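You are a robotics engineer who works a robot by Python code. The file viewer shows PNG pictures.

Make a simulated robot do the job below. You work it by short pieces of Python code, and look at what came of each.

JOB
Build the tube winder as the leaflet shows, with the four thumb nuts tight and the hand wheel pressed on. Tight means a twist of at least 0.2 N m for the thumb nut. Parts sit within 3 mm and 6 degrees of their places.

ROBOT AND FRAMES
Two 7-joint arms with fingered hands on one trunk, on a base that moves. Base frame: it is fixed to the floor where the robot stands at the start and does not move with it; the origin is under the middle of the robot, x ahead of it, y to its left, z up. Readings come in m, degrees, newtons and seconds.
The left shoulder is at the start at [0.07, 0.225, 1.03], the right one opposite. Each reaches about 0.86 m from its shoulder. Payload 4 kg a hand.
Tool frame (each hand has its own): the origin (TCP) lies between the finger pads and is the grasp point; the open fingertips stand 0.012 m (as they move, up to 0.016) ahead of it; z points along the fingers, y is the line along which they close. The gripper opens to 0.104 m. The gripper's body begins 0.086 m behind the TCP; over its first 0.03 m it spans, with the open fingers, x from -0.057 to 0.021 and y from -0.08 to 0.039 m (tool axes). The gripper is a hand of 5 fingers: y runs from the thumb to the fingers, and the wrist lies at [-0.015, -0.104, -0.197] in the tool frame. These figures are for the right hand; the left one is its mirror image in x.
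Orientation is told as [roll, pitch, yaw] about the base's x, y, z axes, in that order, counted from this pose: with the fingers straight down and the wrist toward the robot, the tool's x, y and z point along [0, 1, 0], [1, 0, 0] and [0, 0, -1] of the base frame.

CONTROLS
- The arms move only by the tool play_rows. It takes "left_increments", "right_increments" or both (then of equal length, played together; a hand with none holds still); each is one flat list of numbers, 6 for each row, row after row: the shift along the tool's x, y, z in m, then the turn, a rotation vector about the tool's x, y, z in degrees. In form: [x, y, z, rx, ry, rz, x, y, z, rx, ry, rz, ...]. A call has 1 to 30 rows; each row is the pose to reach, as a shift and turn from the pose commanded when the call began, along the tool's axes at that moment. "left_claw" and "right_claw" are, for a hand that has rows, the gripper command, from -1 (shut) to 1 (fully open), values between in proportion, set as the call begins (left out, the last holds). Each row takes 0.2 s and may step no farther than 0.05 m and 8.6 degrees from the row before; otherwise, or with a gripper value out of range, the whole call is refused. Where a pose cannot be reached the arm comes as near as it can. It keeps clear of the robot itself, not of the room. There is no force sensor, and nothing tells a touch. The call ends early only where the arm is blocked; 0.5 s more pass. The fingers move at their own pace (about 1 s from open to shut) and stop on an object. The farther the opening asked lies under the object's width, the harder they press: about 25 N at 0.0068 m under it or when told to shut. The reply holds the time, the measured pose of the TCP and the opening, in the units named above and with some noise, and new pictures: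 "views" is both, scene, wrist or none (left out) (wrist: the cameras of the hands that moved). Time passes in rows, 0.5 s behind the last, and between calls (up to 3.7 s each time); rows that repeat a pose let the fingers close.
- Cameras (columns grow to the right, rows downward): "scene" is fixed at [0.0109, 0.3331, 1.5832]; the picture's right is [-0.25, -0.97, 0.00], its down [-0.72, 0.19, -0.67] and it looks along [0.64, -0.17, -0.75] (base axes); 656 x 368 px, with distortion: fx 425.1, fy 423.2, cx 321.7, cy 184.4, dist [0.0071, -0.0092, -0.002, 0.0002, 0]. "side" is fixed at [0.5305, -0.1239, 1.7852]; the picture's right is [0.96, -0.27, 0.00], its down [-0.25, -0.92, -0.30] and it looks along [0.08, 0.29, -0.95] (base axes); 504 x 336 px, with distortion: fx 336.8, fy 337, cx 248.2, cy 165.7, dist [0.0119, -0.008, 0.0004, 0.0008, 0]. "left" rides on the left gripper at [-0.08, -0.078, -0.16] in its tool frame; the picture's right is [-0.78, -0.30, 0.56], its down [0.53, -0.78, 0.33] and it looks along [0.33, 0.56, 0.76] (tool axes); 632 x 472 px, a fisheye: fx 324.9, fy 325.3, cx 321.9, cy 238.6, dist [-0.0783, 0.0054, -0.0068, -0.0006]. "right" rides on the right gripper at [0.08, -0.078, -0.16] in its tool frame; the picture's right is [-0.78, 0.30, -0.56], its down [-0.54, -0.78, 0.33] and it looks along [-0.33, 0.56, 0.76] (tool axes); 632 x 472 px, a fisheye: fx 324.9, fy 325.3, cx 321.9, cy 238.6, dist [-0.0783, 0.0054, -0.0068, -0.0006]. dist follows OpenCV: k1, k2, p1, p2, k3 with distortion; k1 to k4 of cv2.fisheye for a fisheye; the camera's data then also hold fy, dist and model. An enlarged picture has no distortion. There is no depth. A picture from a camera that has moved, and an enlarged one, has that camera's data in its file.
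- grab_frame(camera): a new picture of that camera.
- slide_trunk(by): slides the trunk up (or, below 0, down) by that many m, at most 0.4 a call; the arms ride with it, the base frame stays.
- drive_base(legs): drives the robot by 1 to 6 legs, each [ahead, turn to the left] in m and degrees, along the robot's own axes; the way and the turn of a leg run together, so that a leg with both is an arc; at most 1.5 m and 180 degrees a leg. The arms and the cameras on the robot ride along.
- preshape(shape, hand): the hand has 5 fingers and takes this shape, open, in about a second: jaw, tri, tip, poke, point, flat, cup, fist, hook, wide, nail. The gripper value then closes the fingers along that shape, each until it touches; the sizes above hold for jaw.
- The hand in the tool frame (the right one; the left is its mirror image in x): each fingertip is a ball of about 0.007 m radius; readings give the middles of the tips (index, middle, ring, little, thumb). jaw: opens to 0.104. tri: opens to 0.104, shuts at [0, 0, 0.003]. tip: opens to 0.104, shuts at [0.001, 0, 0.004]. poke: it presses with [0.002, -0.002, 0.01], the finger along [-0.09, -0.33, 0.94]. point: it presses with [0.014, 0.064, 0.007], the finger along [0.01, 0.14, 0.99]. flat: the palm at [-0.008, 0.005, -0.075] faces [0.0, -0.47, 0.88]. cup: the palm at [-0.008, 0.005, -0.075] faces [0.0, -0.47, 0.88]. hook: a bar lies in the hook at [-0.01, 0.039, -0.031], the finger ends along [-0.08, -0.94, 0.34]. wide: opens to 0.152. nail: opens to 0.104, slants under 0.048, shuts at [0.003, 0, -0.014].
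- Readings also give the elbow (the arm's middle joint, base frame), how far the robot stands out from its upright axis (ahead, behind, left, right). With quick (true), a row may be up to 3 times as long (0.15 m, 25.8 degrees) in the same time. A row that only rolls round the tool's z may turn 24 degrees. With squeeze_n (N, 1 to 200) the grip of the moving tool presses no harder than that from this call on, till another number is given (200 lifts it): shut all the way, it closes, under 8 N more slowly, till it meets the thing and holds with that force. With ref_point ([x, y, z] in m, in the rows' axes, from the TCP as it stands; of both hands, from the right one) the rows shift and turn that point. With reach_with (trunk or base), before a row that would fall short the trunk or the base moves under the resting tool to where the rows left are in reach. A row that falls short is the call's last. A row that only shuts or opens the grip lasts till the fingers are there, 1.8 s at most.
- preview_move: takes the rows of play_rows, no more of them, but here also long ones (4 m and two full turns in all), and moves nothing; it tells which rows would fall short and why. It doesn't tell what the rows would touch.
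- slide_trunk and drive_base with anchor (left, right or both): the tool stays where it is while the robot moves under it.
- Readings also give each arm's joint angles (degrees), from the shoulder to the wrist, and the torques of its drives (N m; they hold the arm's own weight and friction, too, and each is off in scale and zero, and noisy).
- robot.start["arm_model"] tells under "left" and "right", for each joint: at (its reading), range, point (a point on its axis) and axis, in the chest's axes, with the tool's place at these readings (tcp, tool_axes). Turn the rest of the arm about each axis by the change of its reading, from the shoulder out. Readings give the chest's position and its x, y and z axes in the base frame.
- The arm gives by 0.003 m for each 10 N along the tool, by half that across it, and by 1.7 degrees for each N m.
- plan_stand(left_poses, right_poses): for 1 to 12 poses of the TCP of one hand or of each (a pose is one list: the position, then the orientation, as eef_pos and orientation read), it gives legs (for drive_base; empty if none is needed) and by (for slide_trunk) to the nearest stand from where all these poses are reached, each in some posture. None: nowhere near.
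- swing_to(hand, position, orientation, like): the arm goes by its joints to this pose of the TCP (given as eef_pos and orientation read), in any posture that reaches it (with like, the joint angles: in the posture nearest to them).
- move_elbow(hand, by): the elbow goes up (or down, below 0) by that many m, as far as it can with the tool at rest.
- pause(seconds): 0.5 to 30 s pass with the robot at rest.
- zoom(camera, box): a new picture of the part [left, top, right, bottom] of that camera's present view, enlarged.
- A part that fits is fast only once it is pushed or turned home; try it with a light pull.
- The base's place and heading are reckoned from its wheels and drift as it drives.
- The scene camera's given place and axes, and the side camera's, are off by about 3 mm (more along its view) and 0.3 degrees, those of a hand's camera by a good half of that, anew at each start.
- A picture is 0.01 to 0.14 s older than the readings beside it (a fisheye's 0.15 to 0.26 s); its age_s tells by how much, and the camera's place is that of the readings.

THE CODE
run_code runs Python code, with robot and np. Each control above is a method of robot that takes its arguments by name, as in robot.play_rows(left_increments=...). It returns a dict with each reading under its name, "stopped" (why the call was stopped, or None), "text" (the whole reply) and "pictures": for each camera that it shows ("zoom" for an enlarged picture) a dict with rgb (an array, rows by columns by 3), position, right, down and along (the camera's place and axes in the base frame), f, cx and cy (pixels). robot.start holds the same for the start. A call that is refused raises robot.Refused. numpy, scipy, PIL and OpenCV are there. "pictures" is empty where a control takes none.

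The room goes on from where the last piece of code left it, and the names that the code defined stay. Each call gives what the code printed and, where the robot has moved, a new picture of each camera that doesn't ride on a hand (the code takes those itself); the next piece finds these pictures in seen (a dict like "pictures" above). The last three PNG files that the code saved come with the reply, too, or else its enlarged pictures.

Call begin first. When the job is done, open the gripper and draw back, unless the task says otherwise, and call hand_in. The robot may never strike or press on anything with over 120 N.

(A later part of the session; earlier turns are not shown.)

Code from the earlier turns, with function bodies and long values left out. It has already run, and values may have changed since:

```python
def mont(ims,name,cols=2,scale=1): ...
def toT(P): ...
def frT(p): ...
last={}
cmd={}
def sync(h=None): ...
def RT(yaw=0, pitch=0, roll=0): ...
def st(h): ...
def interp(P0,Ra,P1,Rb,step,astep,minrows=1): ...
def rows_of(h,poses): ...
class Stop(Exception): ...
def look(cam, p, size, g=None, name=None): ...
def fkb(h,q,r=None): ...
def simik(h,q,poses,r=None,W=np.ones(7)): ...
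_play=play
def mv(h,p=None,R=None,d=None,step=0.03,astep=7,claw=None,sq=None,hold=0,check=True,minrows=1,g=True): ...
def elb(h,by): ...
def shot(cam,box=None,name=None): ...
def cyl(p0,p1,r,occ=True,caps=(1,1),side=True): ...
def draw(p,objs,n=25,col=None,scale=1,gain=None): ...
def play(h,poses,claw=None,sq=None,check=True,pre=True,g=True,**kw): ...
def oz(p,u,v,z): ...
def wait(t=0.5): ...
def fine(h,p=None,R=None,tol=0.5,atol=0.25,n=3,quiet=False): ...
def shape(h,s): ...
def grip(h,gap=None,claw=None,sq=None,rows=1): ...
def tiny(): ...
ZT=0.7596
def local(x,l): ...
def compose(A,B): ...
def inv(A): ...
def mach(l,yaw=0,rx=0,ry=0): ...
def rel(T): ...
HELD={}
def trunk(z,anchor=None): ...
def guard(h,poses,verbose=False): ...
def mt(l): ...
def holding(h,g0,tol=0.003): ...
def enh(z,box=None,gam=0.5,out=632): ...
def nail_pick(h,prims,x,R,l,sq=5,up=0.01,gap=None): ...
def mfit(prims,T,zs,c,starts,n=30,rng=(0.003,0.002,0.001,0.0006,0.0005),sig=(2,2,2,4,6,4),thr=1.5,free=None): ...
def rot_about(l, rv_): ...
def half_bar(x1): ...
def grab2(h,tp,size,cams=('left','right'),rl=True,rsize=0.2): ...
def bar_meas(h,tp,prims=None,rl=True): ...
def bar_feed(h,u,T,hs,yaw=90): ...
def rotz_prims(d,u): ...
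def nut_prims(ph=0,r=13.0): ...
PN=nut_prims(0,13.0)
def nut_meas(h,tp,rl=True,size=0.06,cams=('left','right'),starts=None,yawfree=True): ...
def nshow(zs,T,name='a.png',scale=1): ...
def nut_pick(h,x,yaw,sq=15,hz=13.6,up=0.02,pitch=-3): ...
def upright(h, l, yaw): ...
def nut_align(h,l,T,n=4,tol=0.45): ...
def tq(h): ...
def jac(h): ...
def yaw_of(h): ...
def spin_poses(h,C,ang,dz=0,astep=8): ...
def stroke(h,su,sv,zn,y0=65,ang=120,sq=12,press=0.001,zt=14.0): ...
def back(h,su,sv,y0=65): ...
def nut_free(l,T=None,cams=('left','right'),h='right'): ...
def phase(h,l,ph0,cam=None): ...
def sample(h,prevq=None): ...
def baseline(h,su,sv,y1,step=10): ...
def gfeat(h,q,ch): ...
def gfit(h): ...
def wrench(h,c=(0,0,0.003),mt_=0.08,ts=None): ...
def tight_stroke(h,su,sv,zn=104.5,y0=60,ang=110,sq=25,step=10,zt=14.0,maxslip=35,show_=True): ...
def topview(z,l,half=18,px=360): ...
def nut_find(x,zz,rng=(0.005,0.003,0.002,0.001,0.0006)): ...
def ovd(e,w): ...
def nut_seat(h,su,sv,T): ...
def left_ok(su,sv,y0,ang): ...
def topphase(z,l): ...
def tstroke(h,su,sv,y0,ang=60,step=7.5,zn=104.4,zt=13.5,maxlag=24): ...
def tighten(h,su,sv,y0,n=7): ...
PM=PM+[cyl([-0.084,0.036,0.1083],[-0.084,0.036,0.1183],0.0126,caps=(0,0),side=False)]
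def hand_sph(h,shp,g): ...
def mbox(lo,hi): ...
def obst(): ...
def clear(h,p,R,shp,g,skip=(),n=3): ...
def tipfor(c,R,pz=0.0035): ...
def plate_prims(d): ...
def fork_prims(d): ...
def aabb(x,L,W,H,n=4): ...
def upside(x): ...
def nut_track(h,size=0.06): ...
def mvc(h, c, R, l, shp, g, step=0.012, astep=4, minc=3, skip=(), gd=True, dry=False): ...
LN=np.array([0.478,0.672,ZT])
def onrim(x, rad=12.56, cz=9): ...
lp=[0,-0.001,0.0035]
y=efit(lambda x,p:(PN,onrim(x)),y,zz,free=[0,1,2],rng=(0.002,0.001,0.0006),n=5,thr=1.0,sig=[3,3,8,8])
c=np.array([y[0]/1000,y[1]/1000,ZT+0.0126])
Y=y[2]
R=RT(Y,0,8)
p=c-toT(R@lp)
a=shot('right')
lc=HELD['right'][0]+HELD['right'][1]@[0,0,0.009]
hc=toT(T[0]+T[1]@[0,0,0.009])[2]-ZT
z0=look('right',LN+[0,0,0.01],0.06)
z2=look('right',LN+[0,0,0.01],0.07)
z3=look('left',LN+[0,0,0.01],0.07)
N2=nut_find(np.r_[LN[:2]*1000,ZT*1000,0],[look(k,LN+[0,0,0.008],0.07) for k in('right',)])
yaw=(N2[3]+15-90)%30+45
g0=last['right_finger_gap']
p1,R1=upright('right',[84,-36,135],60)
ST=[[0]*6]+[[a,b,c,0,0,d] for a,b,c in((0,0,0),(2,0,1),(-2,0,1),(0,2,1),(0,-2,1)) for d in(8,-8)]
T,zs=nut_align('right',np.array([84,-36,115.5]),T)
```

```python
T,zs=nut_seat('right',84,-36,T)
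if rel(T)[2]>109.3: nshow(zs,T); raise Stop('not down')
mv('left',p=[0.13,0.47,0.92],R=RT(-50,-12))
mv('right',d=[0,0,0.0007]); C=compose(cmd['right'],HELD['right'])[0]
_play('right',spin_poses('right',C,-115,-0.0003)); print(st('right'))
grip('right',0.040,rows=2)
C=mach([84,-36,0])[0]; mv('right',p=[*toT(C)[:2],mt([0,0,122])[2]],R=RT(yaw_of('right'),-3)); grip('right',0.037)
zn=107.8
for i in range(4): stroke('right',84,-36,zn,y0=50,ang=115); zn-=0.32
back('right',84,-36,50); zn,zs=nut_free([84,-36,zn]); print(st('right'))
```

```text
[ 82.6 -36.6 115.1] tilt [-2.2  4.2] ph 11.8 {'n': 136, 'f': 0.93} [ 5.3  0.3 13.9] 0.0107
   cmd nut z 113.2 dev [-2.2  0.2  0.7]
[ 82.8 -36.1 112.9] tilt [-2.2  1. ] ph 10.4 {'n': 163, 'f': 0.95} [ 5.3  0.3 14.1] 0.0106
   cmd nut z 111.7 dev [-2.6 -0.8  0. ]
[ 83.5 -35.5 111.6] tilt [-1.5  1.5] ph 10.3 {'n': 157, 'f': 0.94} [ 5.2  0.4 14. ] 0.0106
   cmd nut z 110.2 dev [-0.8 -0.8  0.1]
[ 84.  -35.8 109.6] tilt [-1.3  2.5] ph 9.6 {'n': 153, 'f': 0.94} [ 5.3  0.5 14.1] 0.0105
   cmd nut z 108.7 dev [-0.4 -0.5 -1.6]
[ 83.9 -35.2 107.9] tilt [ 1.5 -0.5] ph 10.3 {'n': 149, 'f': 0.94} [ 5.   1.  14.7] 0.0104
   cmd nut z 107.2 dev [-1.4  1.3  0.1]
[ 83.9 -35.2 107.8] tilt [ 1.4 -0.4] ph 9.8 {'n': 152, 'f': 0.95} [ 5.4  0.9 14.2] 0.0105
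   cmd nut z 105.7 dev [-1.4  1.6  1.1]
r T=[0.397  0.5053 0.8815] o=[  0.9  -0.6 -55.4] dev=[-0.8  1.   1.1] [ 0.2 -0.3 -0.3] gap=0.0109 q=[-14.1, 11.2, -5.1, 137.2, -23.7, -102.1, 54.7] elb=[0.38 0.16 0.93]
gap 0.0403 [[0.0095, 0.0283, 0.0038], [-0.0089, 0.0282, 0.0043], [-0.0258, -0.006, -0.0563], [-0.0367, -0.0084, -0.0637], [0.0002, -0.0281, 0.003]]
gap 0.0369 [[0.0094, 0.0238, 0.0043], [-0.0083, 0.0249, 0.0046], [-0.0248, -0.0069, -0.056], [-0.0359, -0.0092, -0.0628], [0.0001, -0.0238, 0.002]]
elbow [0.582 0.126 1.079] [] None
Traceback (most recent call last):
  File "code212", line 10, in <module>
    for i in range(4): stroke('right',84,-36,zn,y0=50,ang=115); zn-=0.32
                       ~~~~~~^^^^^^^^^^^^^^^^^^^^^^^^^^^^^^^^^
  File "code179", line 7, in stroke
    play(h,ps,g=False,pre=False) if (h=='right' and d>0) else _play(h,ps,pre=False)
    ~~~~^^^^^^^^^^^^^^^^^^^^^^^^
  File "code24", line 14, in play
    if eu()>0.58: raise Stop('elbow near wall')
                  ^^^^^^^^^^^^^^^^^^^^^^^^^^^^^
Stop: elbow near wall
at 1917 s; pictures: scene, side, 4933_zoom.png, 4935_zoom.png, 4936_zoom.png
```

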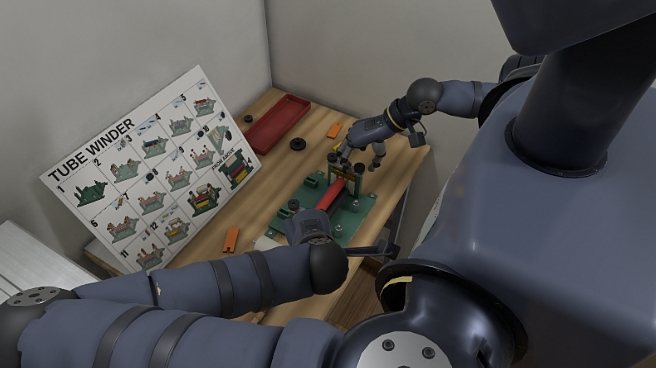

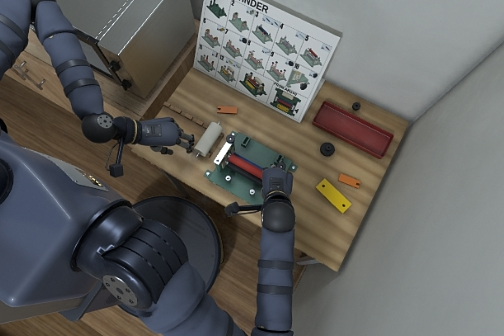

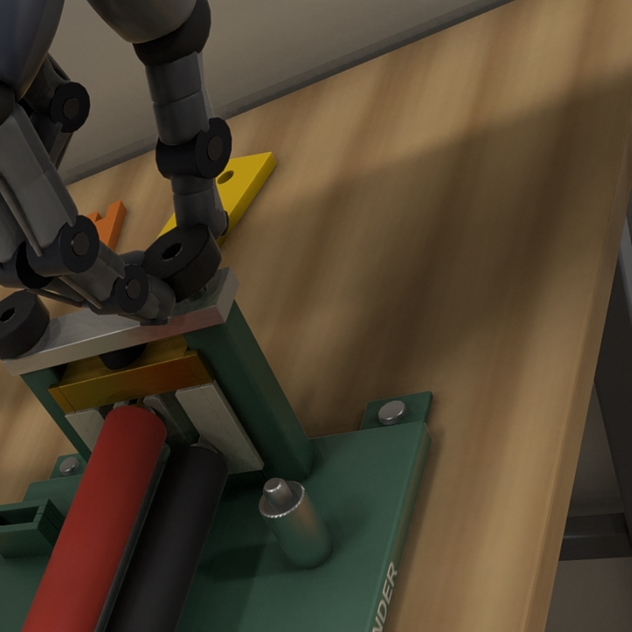

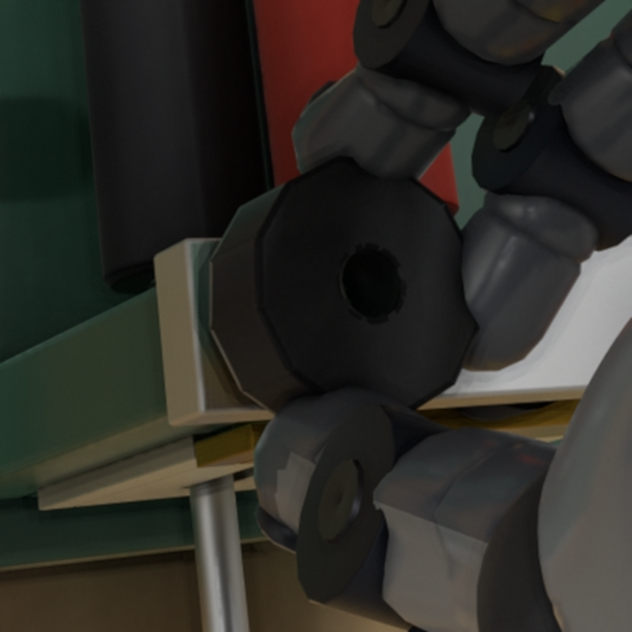

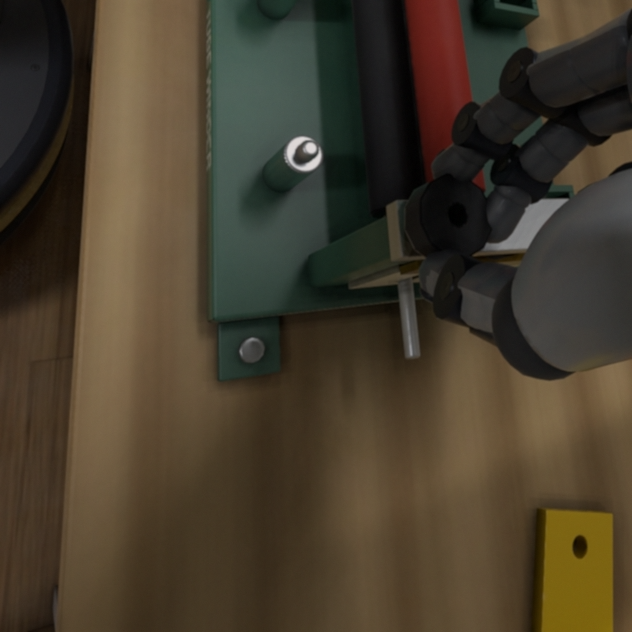

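```python
print(st('right')); elb('right',-0.06); mv('right',d=[0,0,0.04],step=0.01)
mv('right',p=[0.53,0.66,0.92],R=RT(45,-10)); print(st('right'))
trunk(1.29,'both'); sync()
C=mach([84,-36,0])[0]; mv('left',p=[0.30,0.49,0.93],R=RT(-50,-5)); mv('left',p=[*toT(C)[:2],0.92],R=RT(-50,-3)); grip('left',0.037)
fine('left',[*toT(C)[:2],0.90],RT(-50,-3),n=2,tol=0.8,atol=0.5); zn,zs=nut_free([84,-36,107.7],h='left')
for y0,y1 in((-50,0),(-50,-125)):
    ps=spin_poses('left',C,y1-y0); print(guard('left',ps)[:1],robot.preview_move(left_increments=rows_of('left',ps))['text'][:200]); o=simik('left',last['left_joint angles'],ps); print(np.round(o[-1][0]),np.round(o[-1][1],2))
```

```text
r T=[0.3935 0.5077 0.8815] o=[-0.4 -2.6 27. ] dev=[-0.7 -0.5 -0.3] [-0.2 -0.5 -0.5] gap=0.038 q=[-32.8, 53.9, 10.4, 131.9, 50.6, -51.7, -1.3] elb=[0.58 0.13 1.08]
elbow [0.535 0.112 1.028] [] None
GUARD ('wrist', 'wall', array([0.638, 0.574, 1.096])) ('wrist', 'wall', array([0.638, 0.574, 1.096]))
Traceback (most recent call last):
  File "code213", line 3, in <module>
    mv('right',p=[0.53,0.66,0.92],R=RT(45,-10)); print(st('right'))
    ~~^^^^^^^^^^^^^^^^^^^^^^^^^^^^^^^^^^^^^^^^^
  File "code17", line 32, in mv
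    return play(h,ps,claw,sq,check,g=g)
  File "code24", line 8, in play
    if m: print('GUARD',m[0],m[-1]); raise Stop('guard')
                                     ^^^^^^^^^^^^^^^^^^^
Stop: guard
at 1920 s; pictures: scene, side
```

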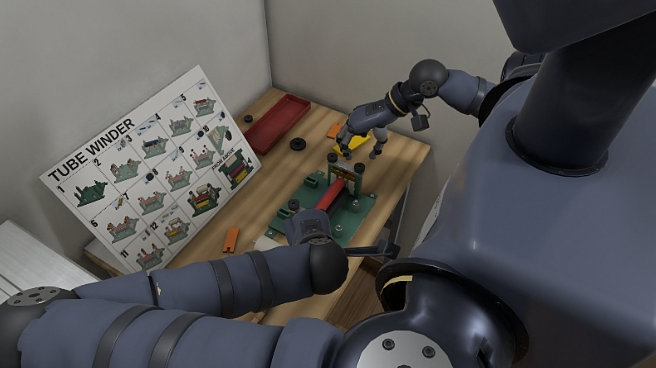

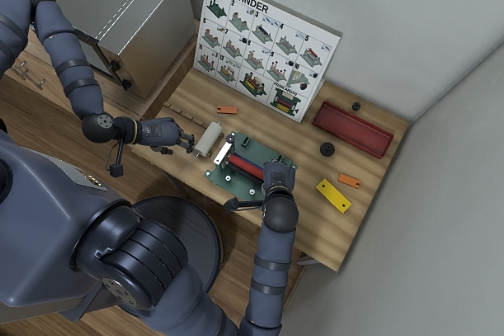

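```python
mv('right',p=[0.515,0.68,0.92],R=RT(40,-5)); print(st('right'))
trunk(1.29,'both'); sync()
C=mach([84,-36,0])[0]; mv('left',p=[0.30,0.49,0.93],R=RT(-50,-5)); mv('left',p=[*toT(C)[:2],0.92],R=RT(-50,-3)); grip('left',0.037)
fine('left',[*toT(C)[:2],0.90],RT(-50,-3),n=2,tol=0.8,atol=0.5); zn,zs=nut_free([84,-36,107.7],h='left'); print(st('left'))
for y0,y1 in((-50,-10),(-50,-130)):
    ps=spin_poses('left',C,y1-y0); print(guard('left',ps)[:1],robot.preview_move(left_increments=rows_of('left',ps))['text'][:200]); o=simik('left',last['left_joint angles'],ps); print(np.round(o[-1][0]),np.round(o[-1][1],2))
```

```text
r T=[0.5133 0.6819 0.918 ] o=[ 0.1 -5.  39.7] dev=[-1.7  1.9 -2. ] [-0.1  0.1 -0.3] gap=0.038 q=[16.5, 50.9, -2.8, 85.6, 79.6, -70.7, -44.7] elb=[0.57 0.29 1.05]
trunk 1.2892 [] None
gap 0.0371 [[-0.009, 0.0252, 0.0032], [0.0087, 0.025, 0.004], [0.0254, -0.0073, -0.0544], [0.0359, -0.0072, -0.0625], [0.0001, -0.027, 0.0029]]
NOTE ["left hand out of reach, approached as far as the arm can: row 1 (row 1: the arm would meet the robot's body; short by 0.017 m and 0.0 degrees)"]
STOP None l T=[0.3947 0.5075 0.9164] o=[  0.1  -2.9 -50.1] dev=[ 0.3 -3.9 17.6] [ 0.2  0.2 -0.4] gap=0.0371 q=[58.3, -18.0, -97.0, 79.9, 26.0, -64.9, 59.5] elb=[-0.01  0.49  1.13]
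Traceback (most recent call last):
  File "code214", line 5, in <module>
    fine('left',[*toT(C)[:2],0.90],RT(-50,-3),n=2,tol=0.8,atol=0.5); zn,zs=nut_free([84,-36,107.7],h='left'); print(st('left'))
    ~~~~^^^^^^^^^^^^^^^^^^^^^^^^^^^^^^^^^^^^^^^^^^^^^^^^^^^^^^^^^^^
  File "code29", line 9, in fine
    Pc,Rc=cmd[h]; play(h,[(Pc+frT(p)-P, R@Rm.T@Rc)],g=False,pre=False)
                  ~~~~^^^^^^^^^^^^^^^^^^^^^^^^^^^^^^^^^^^^^^^^^^^^^^^^
  File "code24", line 9, in play
    if h=='left': return _play(h,poses,claw,sq,check,pre,**kw)
                         ~~~~~^^^^^^^^^^^^^^^^^^^^^^^^^^^^^^^^
  File "code14", line 21, in play
    if check: raise Stop(str(r['stopped']))
              ^^^^^^^^^^^^^^^^^^^^^^^^^^^^^
Stop: None
at 1933 s; pictures: scene, side
```

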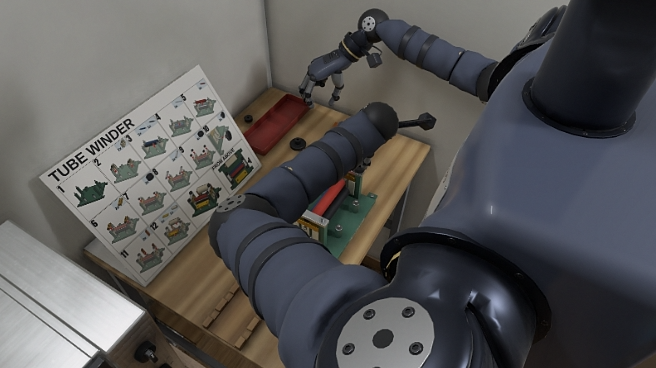

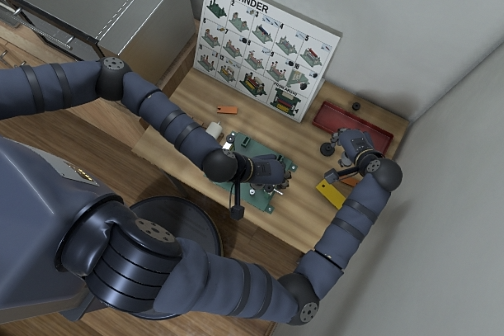

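```python
sync('left'); elb('left',0.08); print(st('left'))
p=np.r_[toT(C)[:2],mt([0,0,118])[2]]
for y1 in(-20,-50,-90,-130):
    ps=interp(*cmd['left'],frT(p),RT(-50,-3),0.02,8,1); c0=cmd['left']; cmd['left']=ps[-1]; ps+=spin_poses('left',C,y1+50.01); cmd['left']=c0
    print(y1,robot.preview_move(left_increments=rows_of('left',ps))['text'][:200].split('\n')[0])
tiny()
```

```text
elbow [-0.002  0.503  1.164] ['left hand out of reach, approached as far as the arm can: row 1'] None
l T=[0.3949 0.5072 0.9164] o=[  0.3  -3.1 -50.3] dev=[ 0.1  0.1 -0.1] [0. 0. 0.] gap=0.0371 q=[66.1, -19.3, -104.0, 80.0, 31.5, -61.0, 67.5] elb=[-0.    0.5   1.16]
-20 left hand would fall short: row 1, 2, 3, 4, 5, 6 (row 1: the arm would meet the robot's body; short by 0.006 m and 0.0 degrees; no clear posture reaches the last pose from here; it does with the tool 
-50 left hand would fall short: row 1, 2, 3 (row 1: the arm would meet the robot's body; short by 0.006 m and 0.0 degrees; the last pose is in reach with the trunk moved by -0.05 m; with reach_with the ro
-90 left hand would fall short: row 1, 2 (row 1: the arm would meet the robot's body; short by 0.006 m and 0.0 degrees; another posture of the arm reaches the last pose; with reach_with the robot looks fo
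-130 left hand would fall short: row 1, 2, 10, 11, 12 (row 1: the arm would meet the robot's body; short by 0.006 m and 0.0 degrees; no clear posture reaches the last pose from here; it does with the base
at 1934 s; pictures: scene, side, a.png
```

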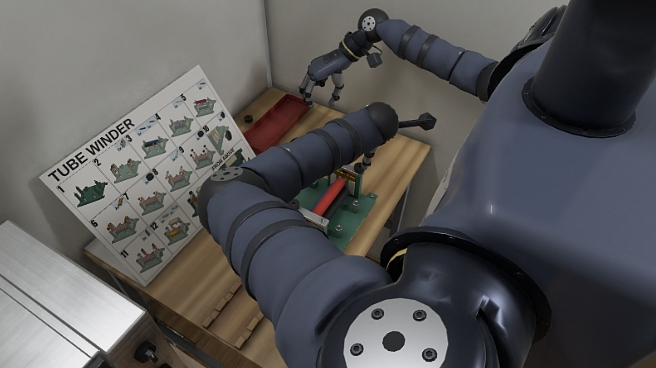

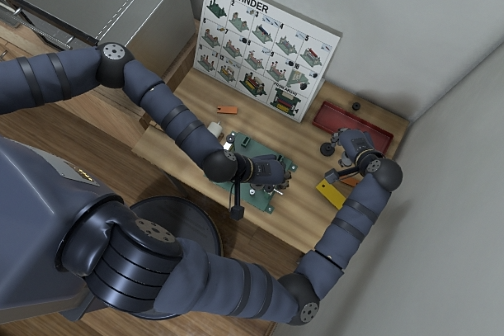

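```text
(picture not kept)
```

```python
mv('left',p=[0.25,0.50,0.935],R=RT(-50,-5)); mv('left',p=[0.11,0.49,0.92],R=RT(-45,-12))
mv('right',p=[0.44,0.58,0.925],R=RT(-5,-3)); mv('right',p=[*toT(C)[:2],0.915],R=RT(-10,-3)); print(st('right'))
fine('right',[*toT(C)[:2],0.905],RT(-10,-3),n=2,tol=0.8,atol=0.5); zn,zs=nut_free([84,-36,107.7])
mv('right',p=[*toT(C)[:2],mt([0,0,122])[2]],step=0.006)
ps=spin_poses('right',C,-70); print(guard('right',ps)[:1],robot.preview_move(right_increments=rows_of('right',ps))['text'][:200].split('\n')[0])
for i in range(3): stroke('right',84,-36,107.7-0.22*i,y0=0,ang=80); print(np.round(toT(last['right_elbow']),2),last['right_joint angles'])
```

```text
GUARD ('elbow', 'oven', array([-0.186,  0.485,  1.085])) ('elbow', 'oven', array([-0.248,  0.464,  1.084]))
Traceback (most recent call last):
  File "code216", line 2, in <module>
    mv('left',p=[0.25,0.50,0.935],R=RT(-50,-5)); mv('left',p=[0.11,0.49,0.92],R=RT(-45,-12))
                                                 ~~^^^^^^^^^^^^^^^^^^^^^^^^^^^^^^^^^^^^^^^^^
  File "code17", line 32, in mv
    return play(h,ps,claw,sq,check,g=g)
  File "code24", line 8, in play
    if m: print('GUARD',m[0],m[-1]); raise Stop('guard')
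                                     ^^^^^^^^^^^^^^^^^^^
Stop: guard
at 1936 s; pictures: scene, side
```

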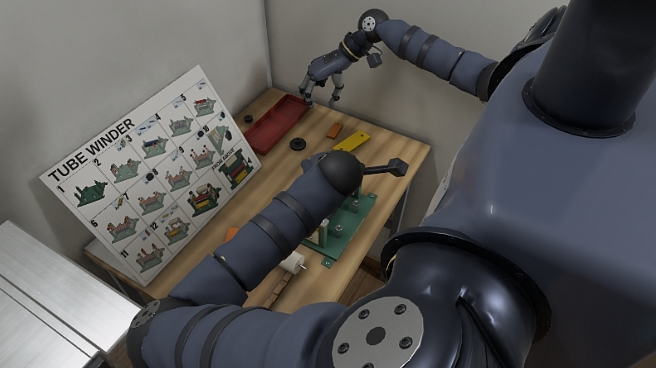

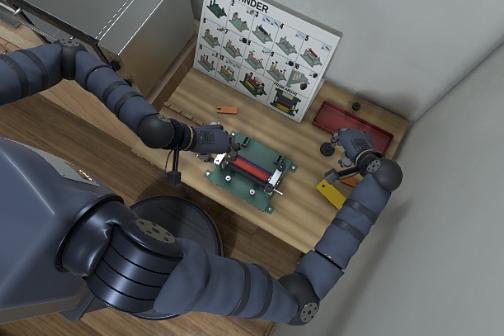

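```python
_play_g=play
def play(h,poses,claw=None,sq=None,check=True,pre=True,g=True,**kw):
    if g and h=='left':
        for i in range(3):
            if not [x for x in guard(h,poses) if x[1]=='oven' and x[0] in('elbow','fore')]: break
            elb('left',0.04)
    return _play_g(h,poses,claw,sq,check,pre,g,**kw)
mv('left',p=[0.11,0.49,0.92],R=RT(-45,-12))
mv('right',p=[0.44,0.58,0.925],R=RT(-5,-3)); mv('right',p=[*toT(C)[:2],0.915],R=RT(-10,-3)); print(st('right'))
fine('right',[*toT(C)[:2],0.905],RT(-10,-3),n=2,tol=0.8,atol=0.5); zn,zs=nut_free([84,-36,107.7])
mv('right',p=[*toT(C)[:2],mt([0,0,122])[2]],step=0.006)
ps=spin_poses('right',C,-70); print(guard('right',ps)[:1],robot.preview_move(right_increments=rows_of('right',ps))['text'][:200].split('\n')[0])
for i in range(3): stroke('right',84,-36,107.7-0.22*i,y0=0,ang=80); print(np.round(toT(last['right_elbow']),2),last['right_joint angles'])
```

```text
elbow [-0.155  0.52   1.128] [] None
r T=[0.3947 0.5057 0.9181] o=[ 0.1 -2.9 -9.8] dev=[ 0.5 -2.5  3.1] [-0.1  0.1  0.2] gap=0.038 q=[-27.1, 29.0, 5.8, 139.6, 12.1, -73.4, 27.2] elb=[0.47 0.1  1.02]
fine r [0.3942 0.5082 0.905 ] [-0.4  0.2 -0.8] [-0.09  0.03  0.31]
nut left [ 83.9 -35.8 108. ] ph 14.1 {'n': 124, 'f': 0.98}
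nut right [ 83.7 -35.5 107.9] ph 16.6 {'n': 118, 'f': 0.94}
[] every row is in reach
stroke gap 0.0176 0.0163 dev [ 1.7 -0.9 -1.2] 0.1 tq [-0.6   0.35  0.15] tipx 0.0092 -0.0089 -0.0007
[0.33 0.19 0.96] [-9.3, 3.7, -9.1, 123.9, -40.1, -107.5, 73.4]
stroke gap 0.015 0.0127 dev [ 1.1 -1.  -1.7] 0.2 tq [-0.6   0.46  0.16] tipx 0.0099 -0.009 -0.0008
[0.33 0.19 0.96] [-9.4, 3.6, -9.4, 123.9, -40.5, -107.6, 73.6]
stroke gap 0.0197 0.0171 dev [-0.5 -1.3 -2.1] -0.2 tq [-0.82 -0.07  0.1 ] tipx 0.009 -0.0092 -0.0009
[0.34 0.19 0.96] [-8.9, 6.0, -10.6, 123.6, -38.4, -109.1, 75.6]
at 1976 s; pictures: scene, side, a.png
```

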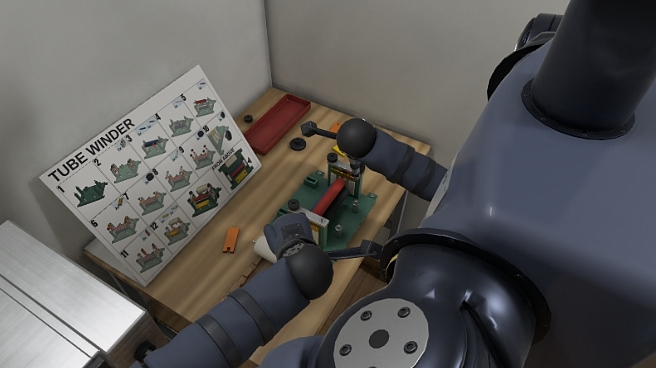

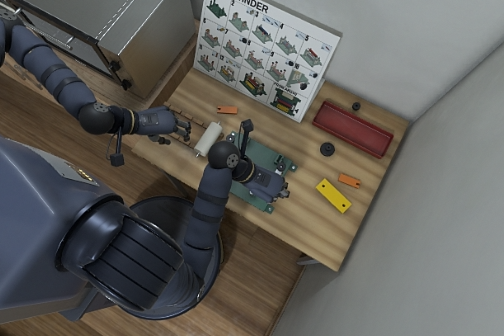

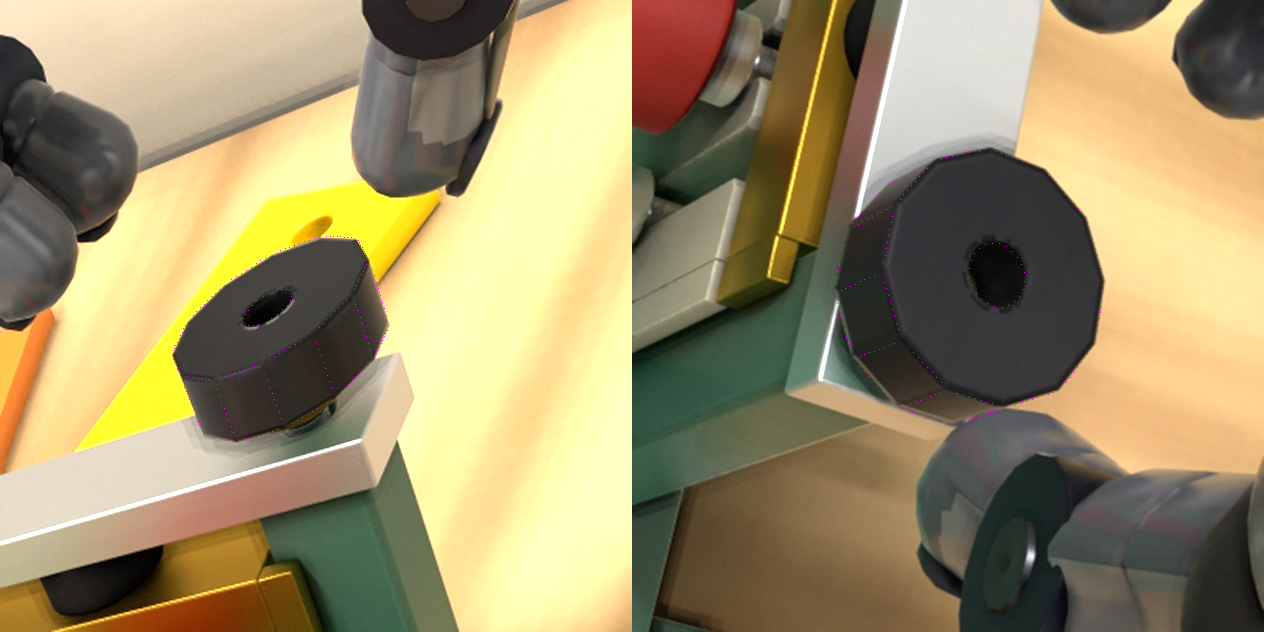

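```python
zn=107.3
for i in range(12):
    stroke('right',84,-36,zn,y0=5,ang=80,zt=14.3,press=0.0003); zn-=0.222
baseline('right',84,-36,5); gfit('right'); zn,zs=nut_free([84,-36,zn]); print(st('right'))
```

```text
stroke gap 0.0179 0.0179 dev [-0.4 -0.2 -1.8] 0.0 tq [-0.67  0.76  0.2 ] tipx 0.0093 -0.0084 -0.0008
stroke gap 0.0177 0.015 dev [ 1.9 -0.3 -3.8] 0.1 tq [-0.77  0.73  0.2 ] tipx 0.0082 -0.0091 -0.0012
stroke gap 0.0173 0.0165 dev [ 0.5  0.9 -2.1] -0.0 tq [-0.56  0.52  0.11] tipx 0.0093 -0.0088 -0.0005
stroke gap 0.0181 0.0177 dev [ 0.  -1.2 -2. ] 0.3 tq [-1.1   0.74  0.13] tipx 0.0094 -0.009 -0.0002
stroke gap 0.0178 0.0161 dev [ 0.3  0.6 -1.3] -0.1 tq [-1.16  1.02  0.26] tipx 0.008 -0.0089 -0.0027
stroke gap 0.0178 0.0174 dev [ 0.5  0.5 -2.7] 0.1 tq [-0.98  0.75  0.23] tipx 0.0074 -0.0091 -0.0013
stroke gap 0.0183 0.0158 dev [ 1.3  0.1 -3. ] 0.2 tq [-1.02  0.23  0.13] tipx 0.0088 -0.009 0.0003
stroke gap 0.0155 0.0148 dev [ 1.1 -0.4 -1.9] 0.1 tq [-0.69  1.04  0.22] tipx 0.0089 -0.0095 -0.0011
stroke gap 0.0168 0.0149 dev [ 2.2  0.2 -2.3] -0.1 tq [-0.41  0.68  0.18] tipx 0.01 -0.0089 0.0
stroke gap 0.0183 0.0185 dev [ 1.   0.8 -2.3] 0.2 tq [-0.77  0.16  0.1 ] tipx 0.0086 -0.008 -0.0003
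stroke gap 0.0167 0.0158 dev [ 1.   0.5 -2.8] -0.0 tq [-0.54  0.08  0.08] tipx 0.0109 -0.0089 -0.0013
stroke gap 0.0169 0.0144 dev [ 0.9 -0.3 -2.7] 0.5 tq [-0.48  0.99  0.2 ] tipx 0.0085 -0.0081 -0.0014
rms [0.348 0.365 0.158 0.204 0.061 0.066 0.034]
nut left [ 84.  -35.9 104.4] ph 11.4 {'n': 108, 'f': 0.9}
nut right [ 83.9 -35.9 104.6] ph 14.0 {'n': 116, 'f': 0.94}
r T=[0.3973 0.509  0.8754] o=[-0.1 -3.1  5. ] dev=[ 3.2  0.7 -3.2] [ 0.1 -0.1 -0. ] gap=0.0361 q=[-31.3, 52.1, -2.9, 131.0, 18.6, -50.8, 35.0] elb=[0.57 0.12 1.11]
at 2087 s; pictures: scene, side, a.png
```

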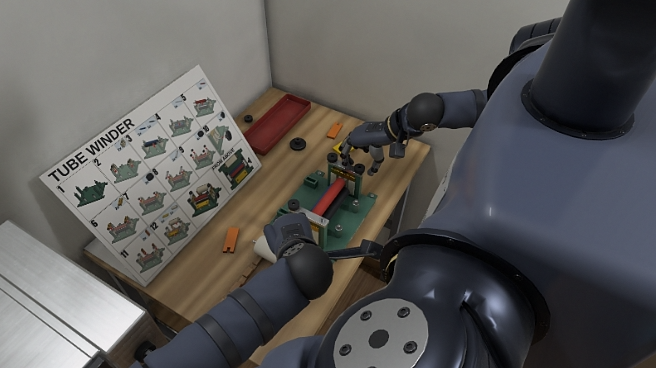

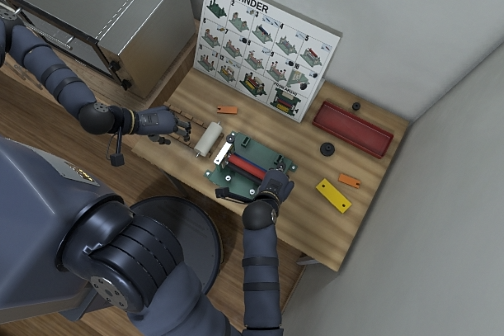

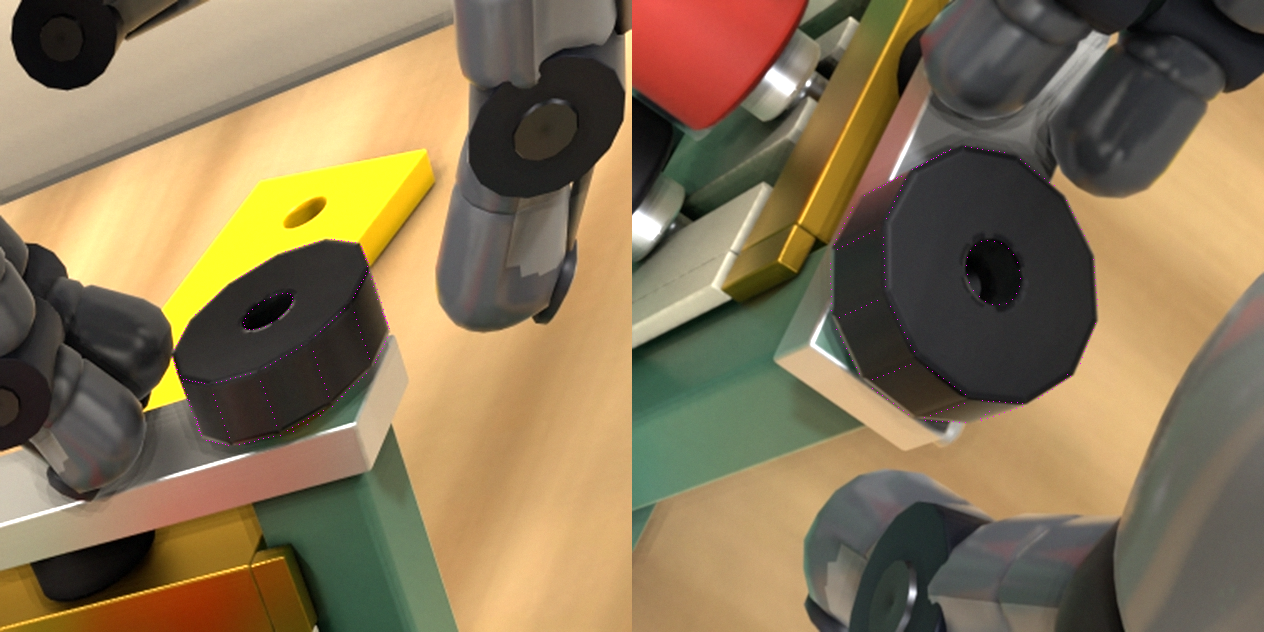

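```python
sync('right'); mv('right',d=[0,0,0.003]); elb('right',-0.07)
def recentre(h,su,sv,y0,zt=118.2):
    if abs(y0-yaw_of(h))>1: back(h,su,sv,y0)
    fine(h,mt([su,sv,zt]),RT(y0,-3),n=2,tol=0.7,atol=0.6,quiet=True)
def tighten(h,su,sv,ys,ang=60):
    out=[]
    for y0 in ys:
        recentre(h,su,sv,y0); a,tw=tstroke(h,su,sv,y0,ang=ang,zt=13.8); out.append((a,max(tw)))
        if len(out)>=2 and all(abs(a)<7 and t>=0.26 for a,t in out[-2:]): return True
    return False
print(tighten('right',84,-36,[0,-5,0,-10,0,-7])); print(st('right'))
```

```text
elbow [0.491 0.091 1.041] [] None
twist [0.1, 0.1, 0.05, 0.09, 0.06, 0.01, 0.05, 0.15] nut [0, 6, 13, 21, 36, 41, 45, 53] net 54.2 idle 0.04
twist [0.03, 0.11, 0.04, 0.13, 0.12, 0.09, 0.12, 0.09] nut [6, 12, 18, 25, 34, 43, 52, 60] net 59.6 idle 0.02
twist [0.13, -0.01, 0.17, 0.14, 0.15, 0.18, 0.06, 0.19] nut [6, 17, 25, 33, 39, 48, 51, 59] net 57.9 idle 0.03
twist [0.15, 0.07, 0.2, 0.21, 0.21, 0.28, 0.21, 0.33] nut [1, 5, 13, 20, 30, 37, 43, 53] net 52.0 idle -0.01
twist [0.06, 0.18, 0.2, 0.33, 0.41, 0.49, 0.2, 0.11] nut [1, 1, 1, 6, 18, 25, 35, 35] net 33.4 idle -0.01
twist [0.09, 0.28, 0.35, 0.32] nut [1, 2, 3, 1] net 0.8 idle 0.06
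False
r T=[0.3942 0.5083 0.8767] o=[  0.3  -3.  -37.1] dev=[-0.   0.1 -1.5] [ 0.2  0.2 -0.1] gap=0.0384 q=[-22.1, 24.1, -8.2, 133.4, -13.9, -83.2, 56.0] elb=[0.44 0.12 1.  ]
at 2164 s; pictures: scene, side, a.png
```

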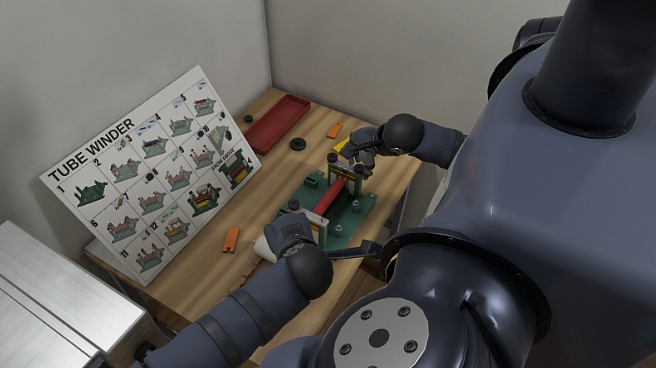

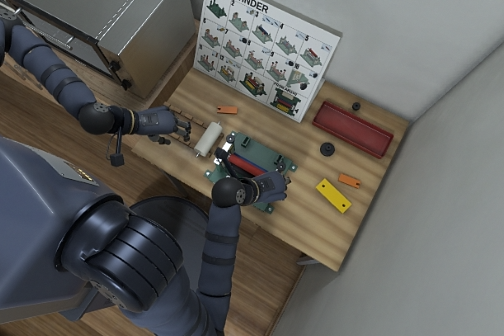

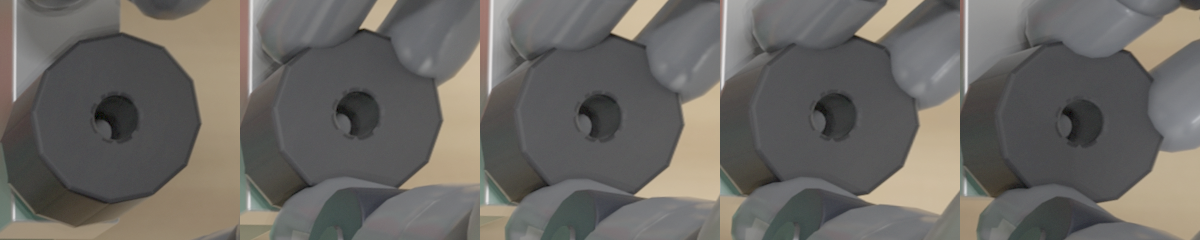

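```python
PM=PM+[cyl([0.084,-0.036,0.1083],[0.084,-0.036,0.1183],0.0126,caps=(0,0),side=False)]
sync('right'); mv('right',d=[0,0,0.045],step=0.01); mv('right',p=[0.45,0.65,0.93],R=RT(10,-3))
mv('left',p=[0.14,0.52,0.92],R=RT(-45,-10)); elb('left',0.05)
trunk(1.20,'both'); sync()
mv('right',p=[0.47,0.82,0.90],R=RT(45,0,-20)); wait(); g=shot('right'); print(st('right'))
z3=look('right',[0.499,0.935,0.768],0.1,g); z4=look('right',[0.52,0.90,0.77],0.25,g)
P,R,pts,_=fkb('right',np.array(last['right_joint angles'],float)); print([np.round(toT(p),3) for p in pts],np.linalg.norm(pts[3]-pts[1]),np.linalg.norm(pts[5]-pts[3]))
mont([enh(z3,gam=0.7),enh(z4,gam=0.7),g],'a.png')
```

```text
elbow [-0.257  0.521  1.18 ] [] None
trunk 1.2019 [] None
elbow [0.562 0.271 0.992] [] None
r T=[0.4718 0.8207 0.9027] o=[-20.5   0.   45.2] dev=[1.8 0.7 2.7] [ 0.4 -0.4  0.2] gap=0.0384 q=[42.3, 38.9, -21.9, 74.0, 56.3, -65.7, -47.9] elb=[0.52 0.4  1.02]
[array([0.243, 0.222, 1.203]), array([0.313, 0.221, 1.203]), array([0.376, 0.271, 1.146]), array([0.519, 0.406, 1.022]), array([0.524, 0.506, 1.036]), array([0.507, 0.708, 1.094]), array([0.494, 0.742, 1.053])] 0.33065829476358094 0.31065733640664084
at 2180 s; pictures: scene, side, a.png
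```

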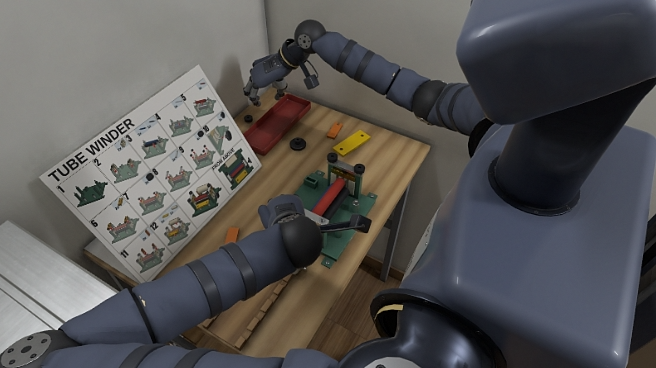

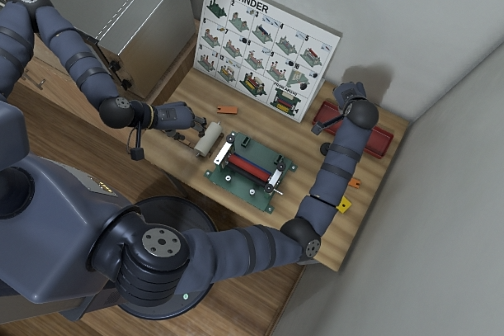

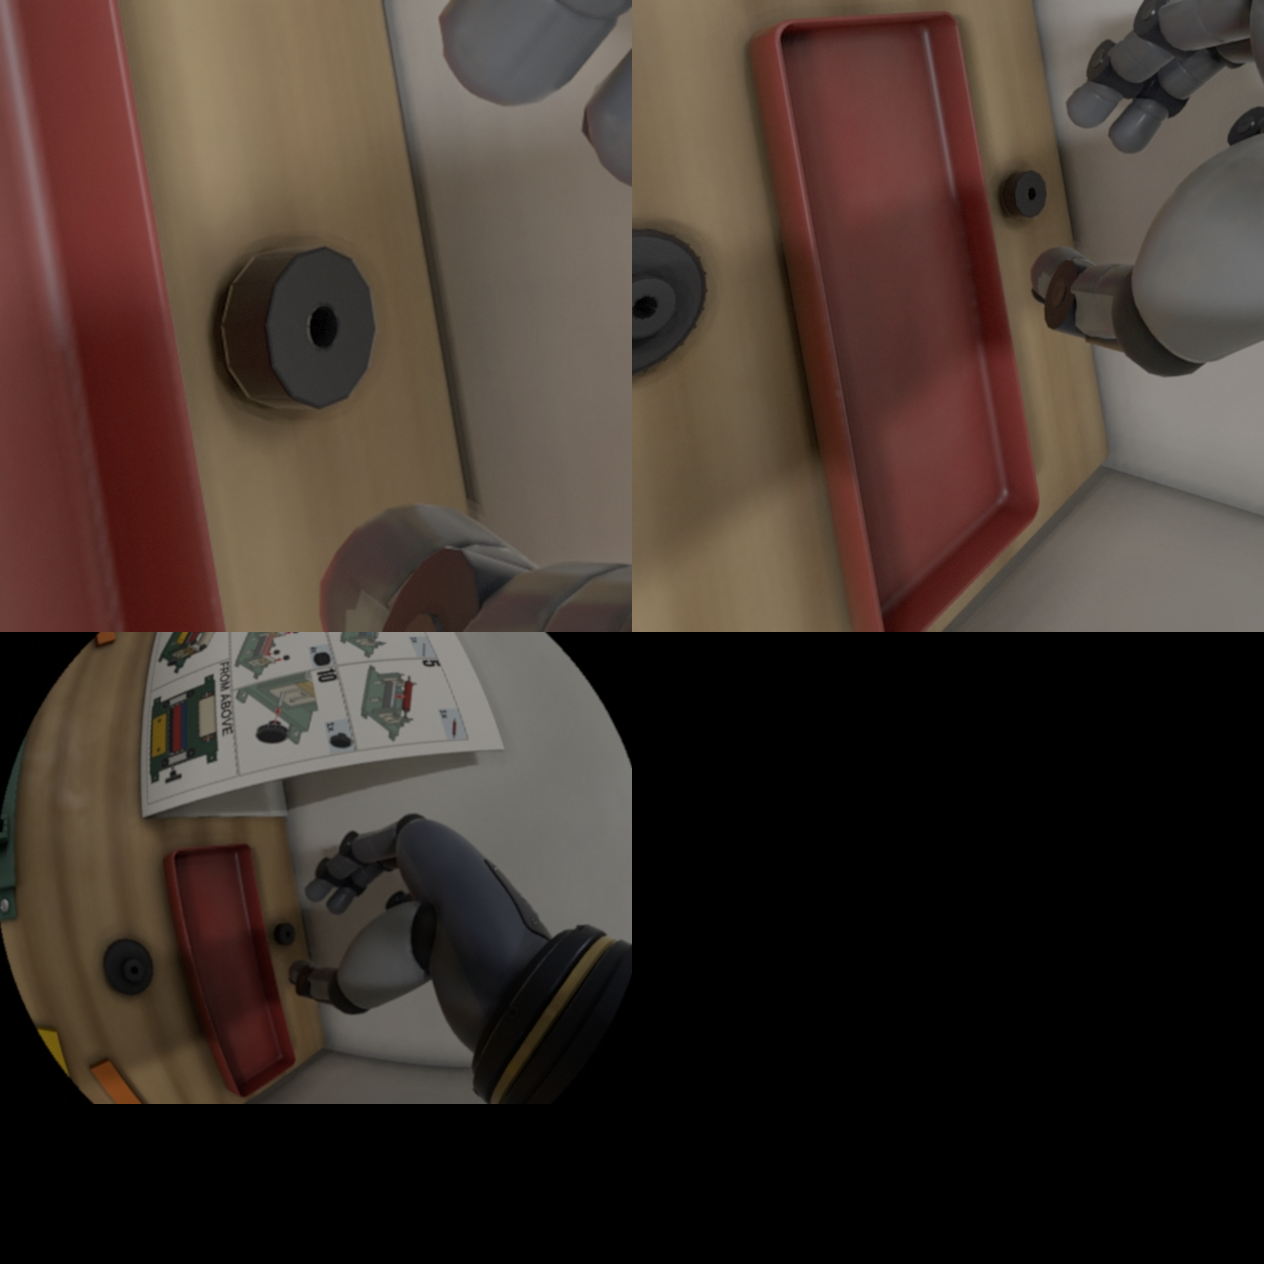

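```python
N3=nut_find(np.array([499,935,ZT*1000,0.]),[z3],rng=(0.008,0.005,0.003,0.002,0.001,0.0006))
for hh in(0.015,0.02,0.025,0.03): print(hh,[np.round(oz(z3,*q,ZT+hh)[:2]*1000) for q in((122,0),(167,320),(220,620))])
print('edge',[np.round(oz(z3,*q,ZT)[:2]*1000) for q in((383,0),(466,500))])
mv('right',p=[0.47,0.86,0.87],R=RT(60,0,-5)); wait(); g=shot('right'); z5=look('right',[0.499,0.92,0.768],0.12,g); z6=look('right',[0.45,0.87,0.77],0.2,g)
print(nut_find(N3,[z3,z5])); mont([enh(z5,gam=0.7),enh(z6,gam=0.7)],'a.png'); print(st('right'))
```

```text
nut [504.1 936.5 759.6  12.8] 45
0.015 [array([443., 895.]), array([491., 893.]), array([537., 894.])]
0.02 [array([443., 891.]), array([490., 889.]), array([535., 889.])]
0.025 [array([442., 886.]), array([489., 885.]), array([533., 885.])]
0.03 [array([442., 882.]), array([488., 880.]), array([531., 880.])]
edge [array([453., 971.]), array([546., 970.])]
PREVIEW right hand would fall short: row 2 (row 2: the arm is stretched; short by 0.003 m and 1.0 degrees; the last pose is in reach with the trunk moved by -0.05 m; with reach_with the robot looks for a place from which the rows are in reach)
right fingertips at the last pose, as now bent (base frame): [[0.93, 0.286, 0.866], [0.946, 0.291, 0.868], [0.965, 0.262, 0.929], [0.976, 0.263, 0.936], [0.952, 0.239, 0.868]]
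Traceback (most recent call last):
  File "code17", line 32, in mv
    return play(h,ps,claw,sq,check,g=g)
  File "code217", line 8, in play
    return _play_g(h,poses,claw,sq,check,pre,g,**kw)
  File "code24", line 20, in play
    r=_play(h,poses[i:j],claw if i==0 else None,sq if i==0 else None,check,pre,**kw)
  File "code14", line 10, in play
    print('PREVIEW',t[:700]); raise Stop('preview')
                              ^^^^^^^^^^^^^^^^^^^^^
Stop: preview
at 2181 s; pictures: scene, side
```

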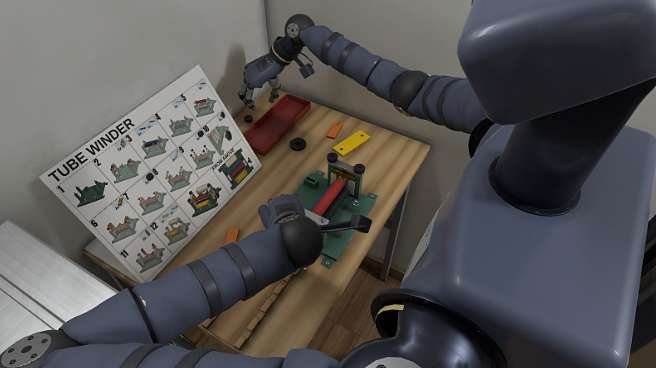

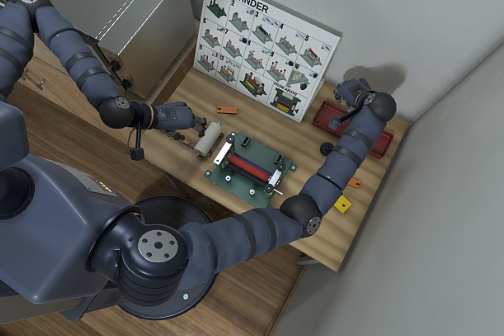

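```python
wait(); g=shot('right'); z5=look('right',[0.499,0.92,0.768],0.12,g); z6=look('right',[0.45,0.87,0.77],0.2,g); zs_=look('side',[0.5,0.88,0.77],0.3)
mont([enh(z5,gam=0.7),enh(z6,gam=0.7),zs_],'a.png'); print(st('right'))
```

```text
r T=[0.4694 0.8397 0.8854] o=[-12.9   0.3  52.3] dev=[-0.6 -0.3  0.4] [ 0.4 -0.1 -0.2] gap=0.0384 q=[52.0, 33.7, -23.2, 53.6, 65.1, -70.6, -64.1] elb=[0.5  0.45 1.04]
at 2182 s; pictures: scene, side, a.png
```

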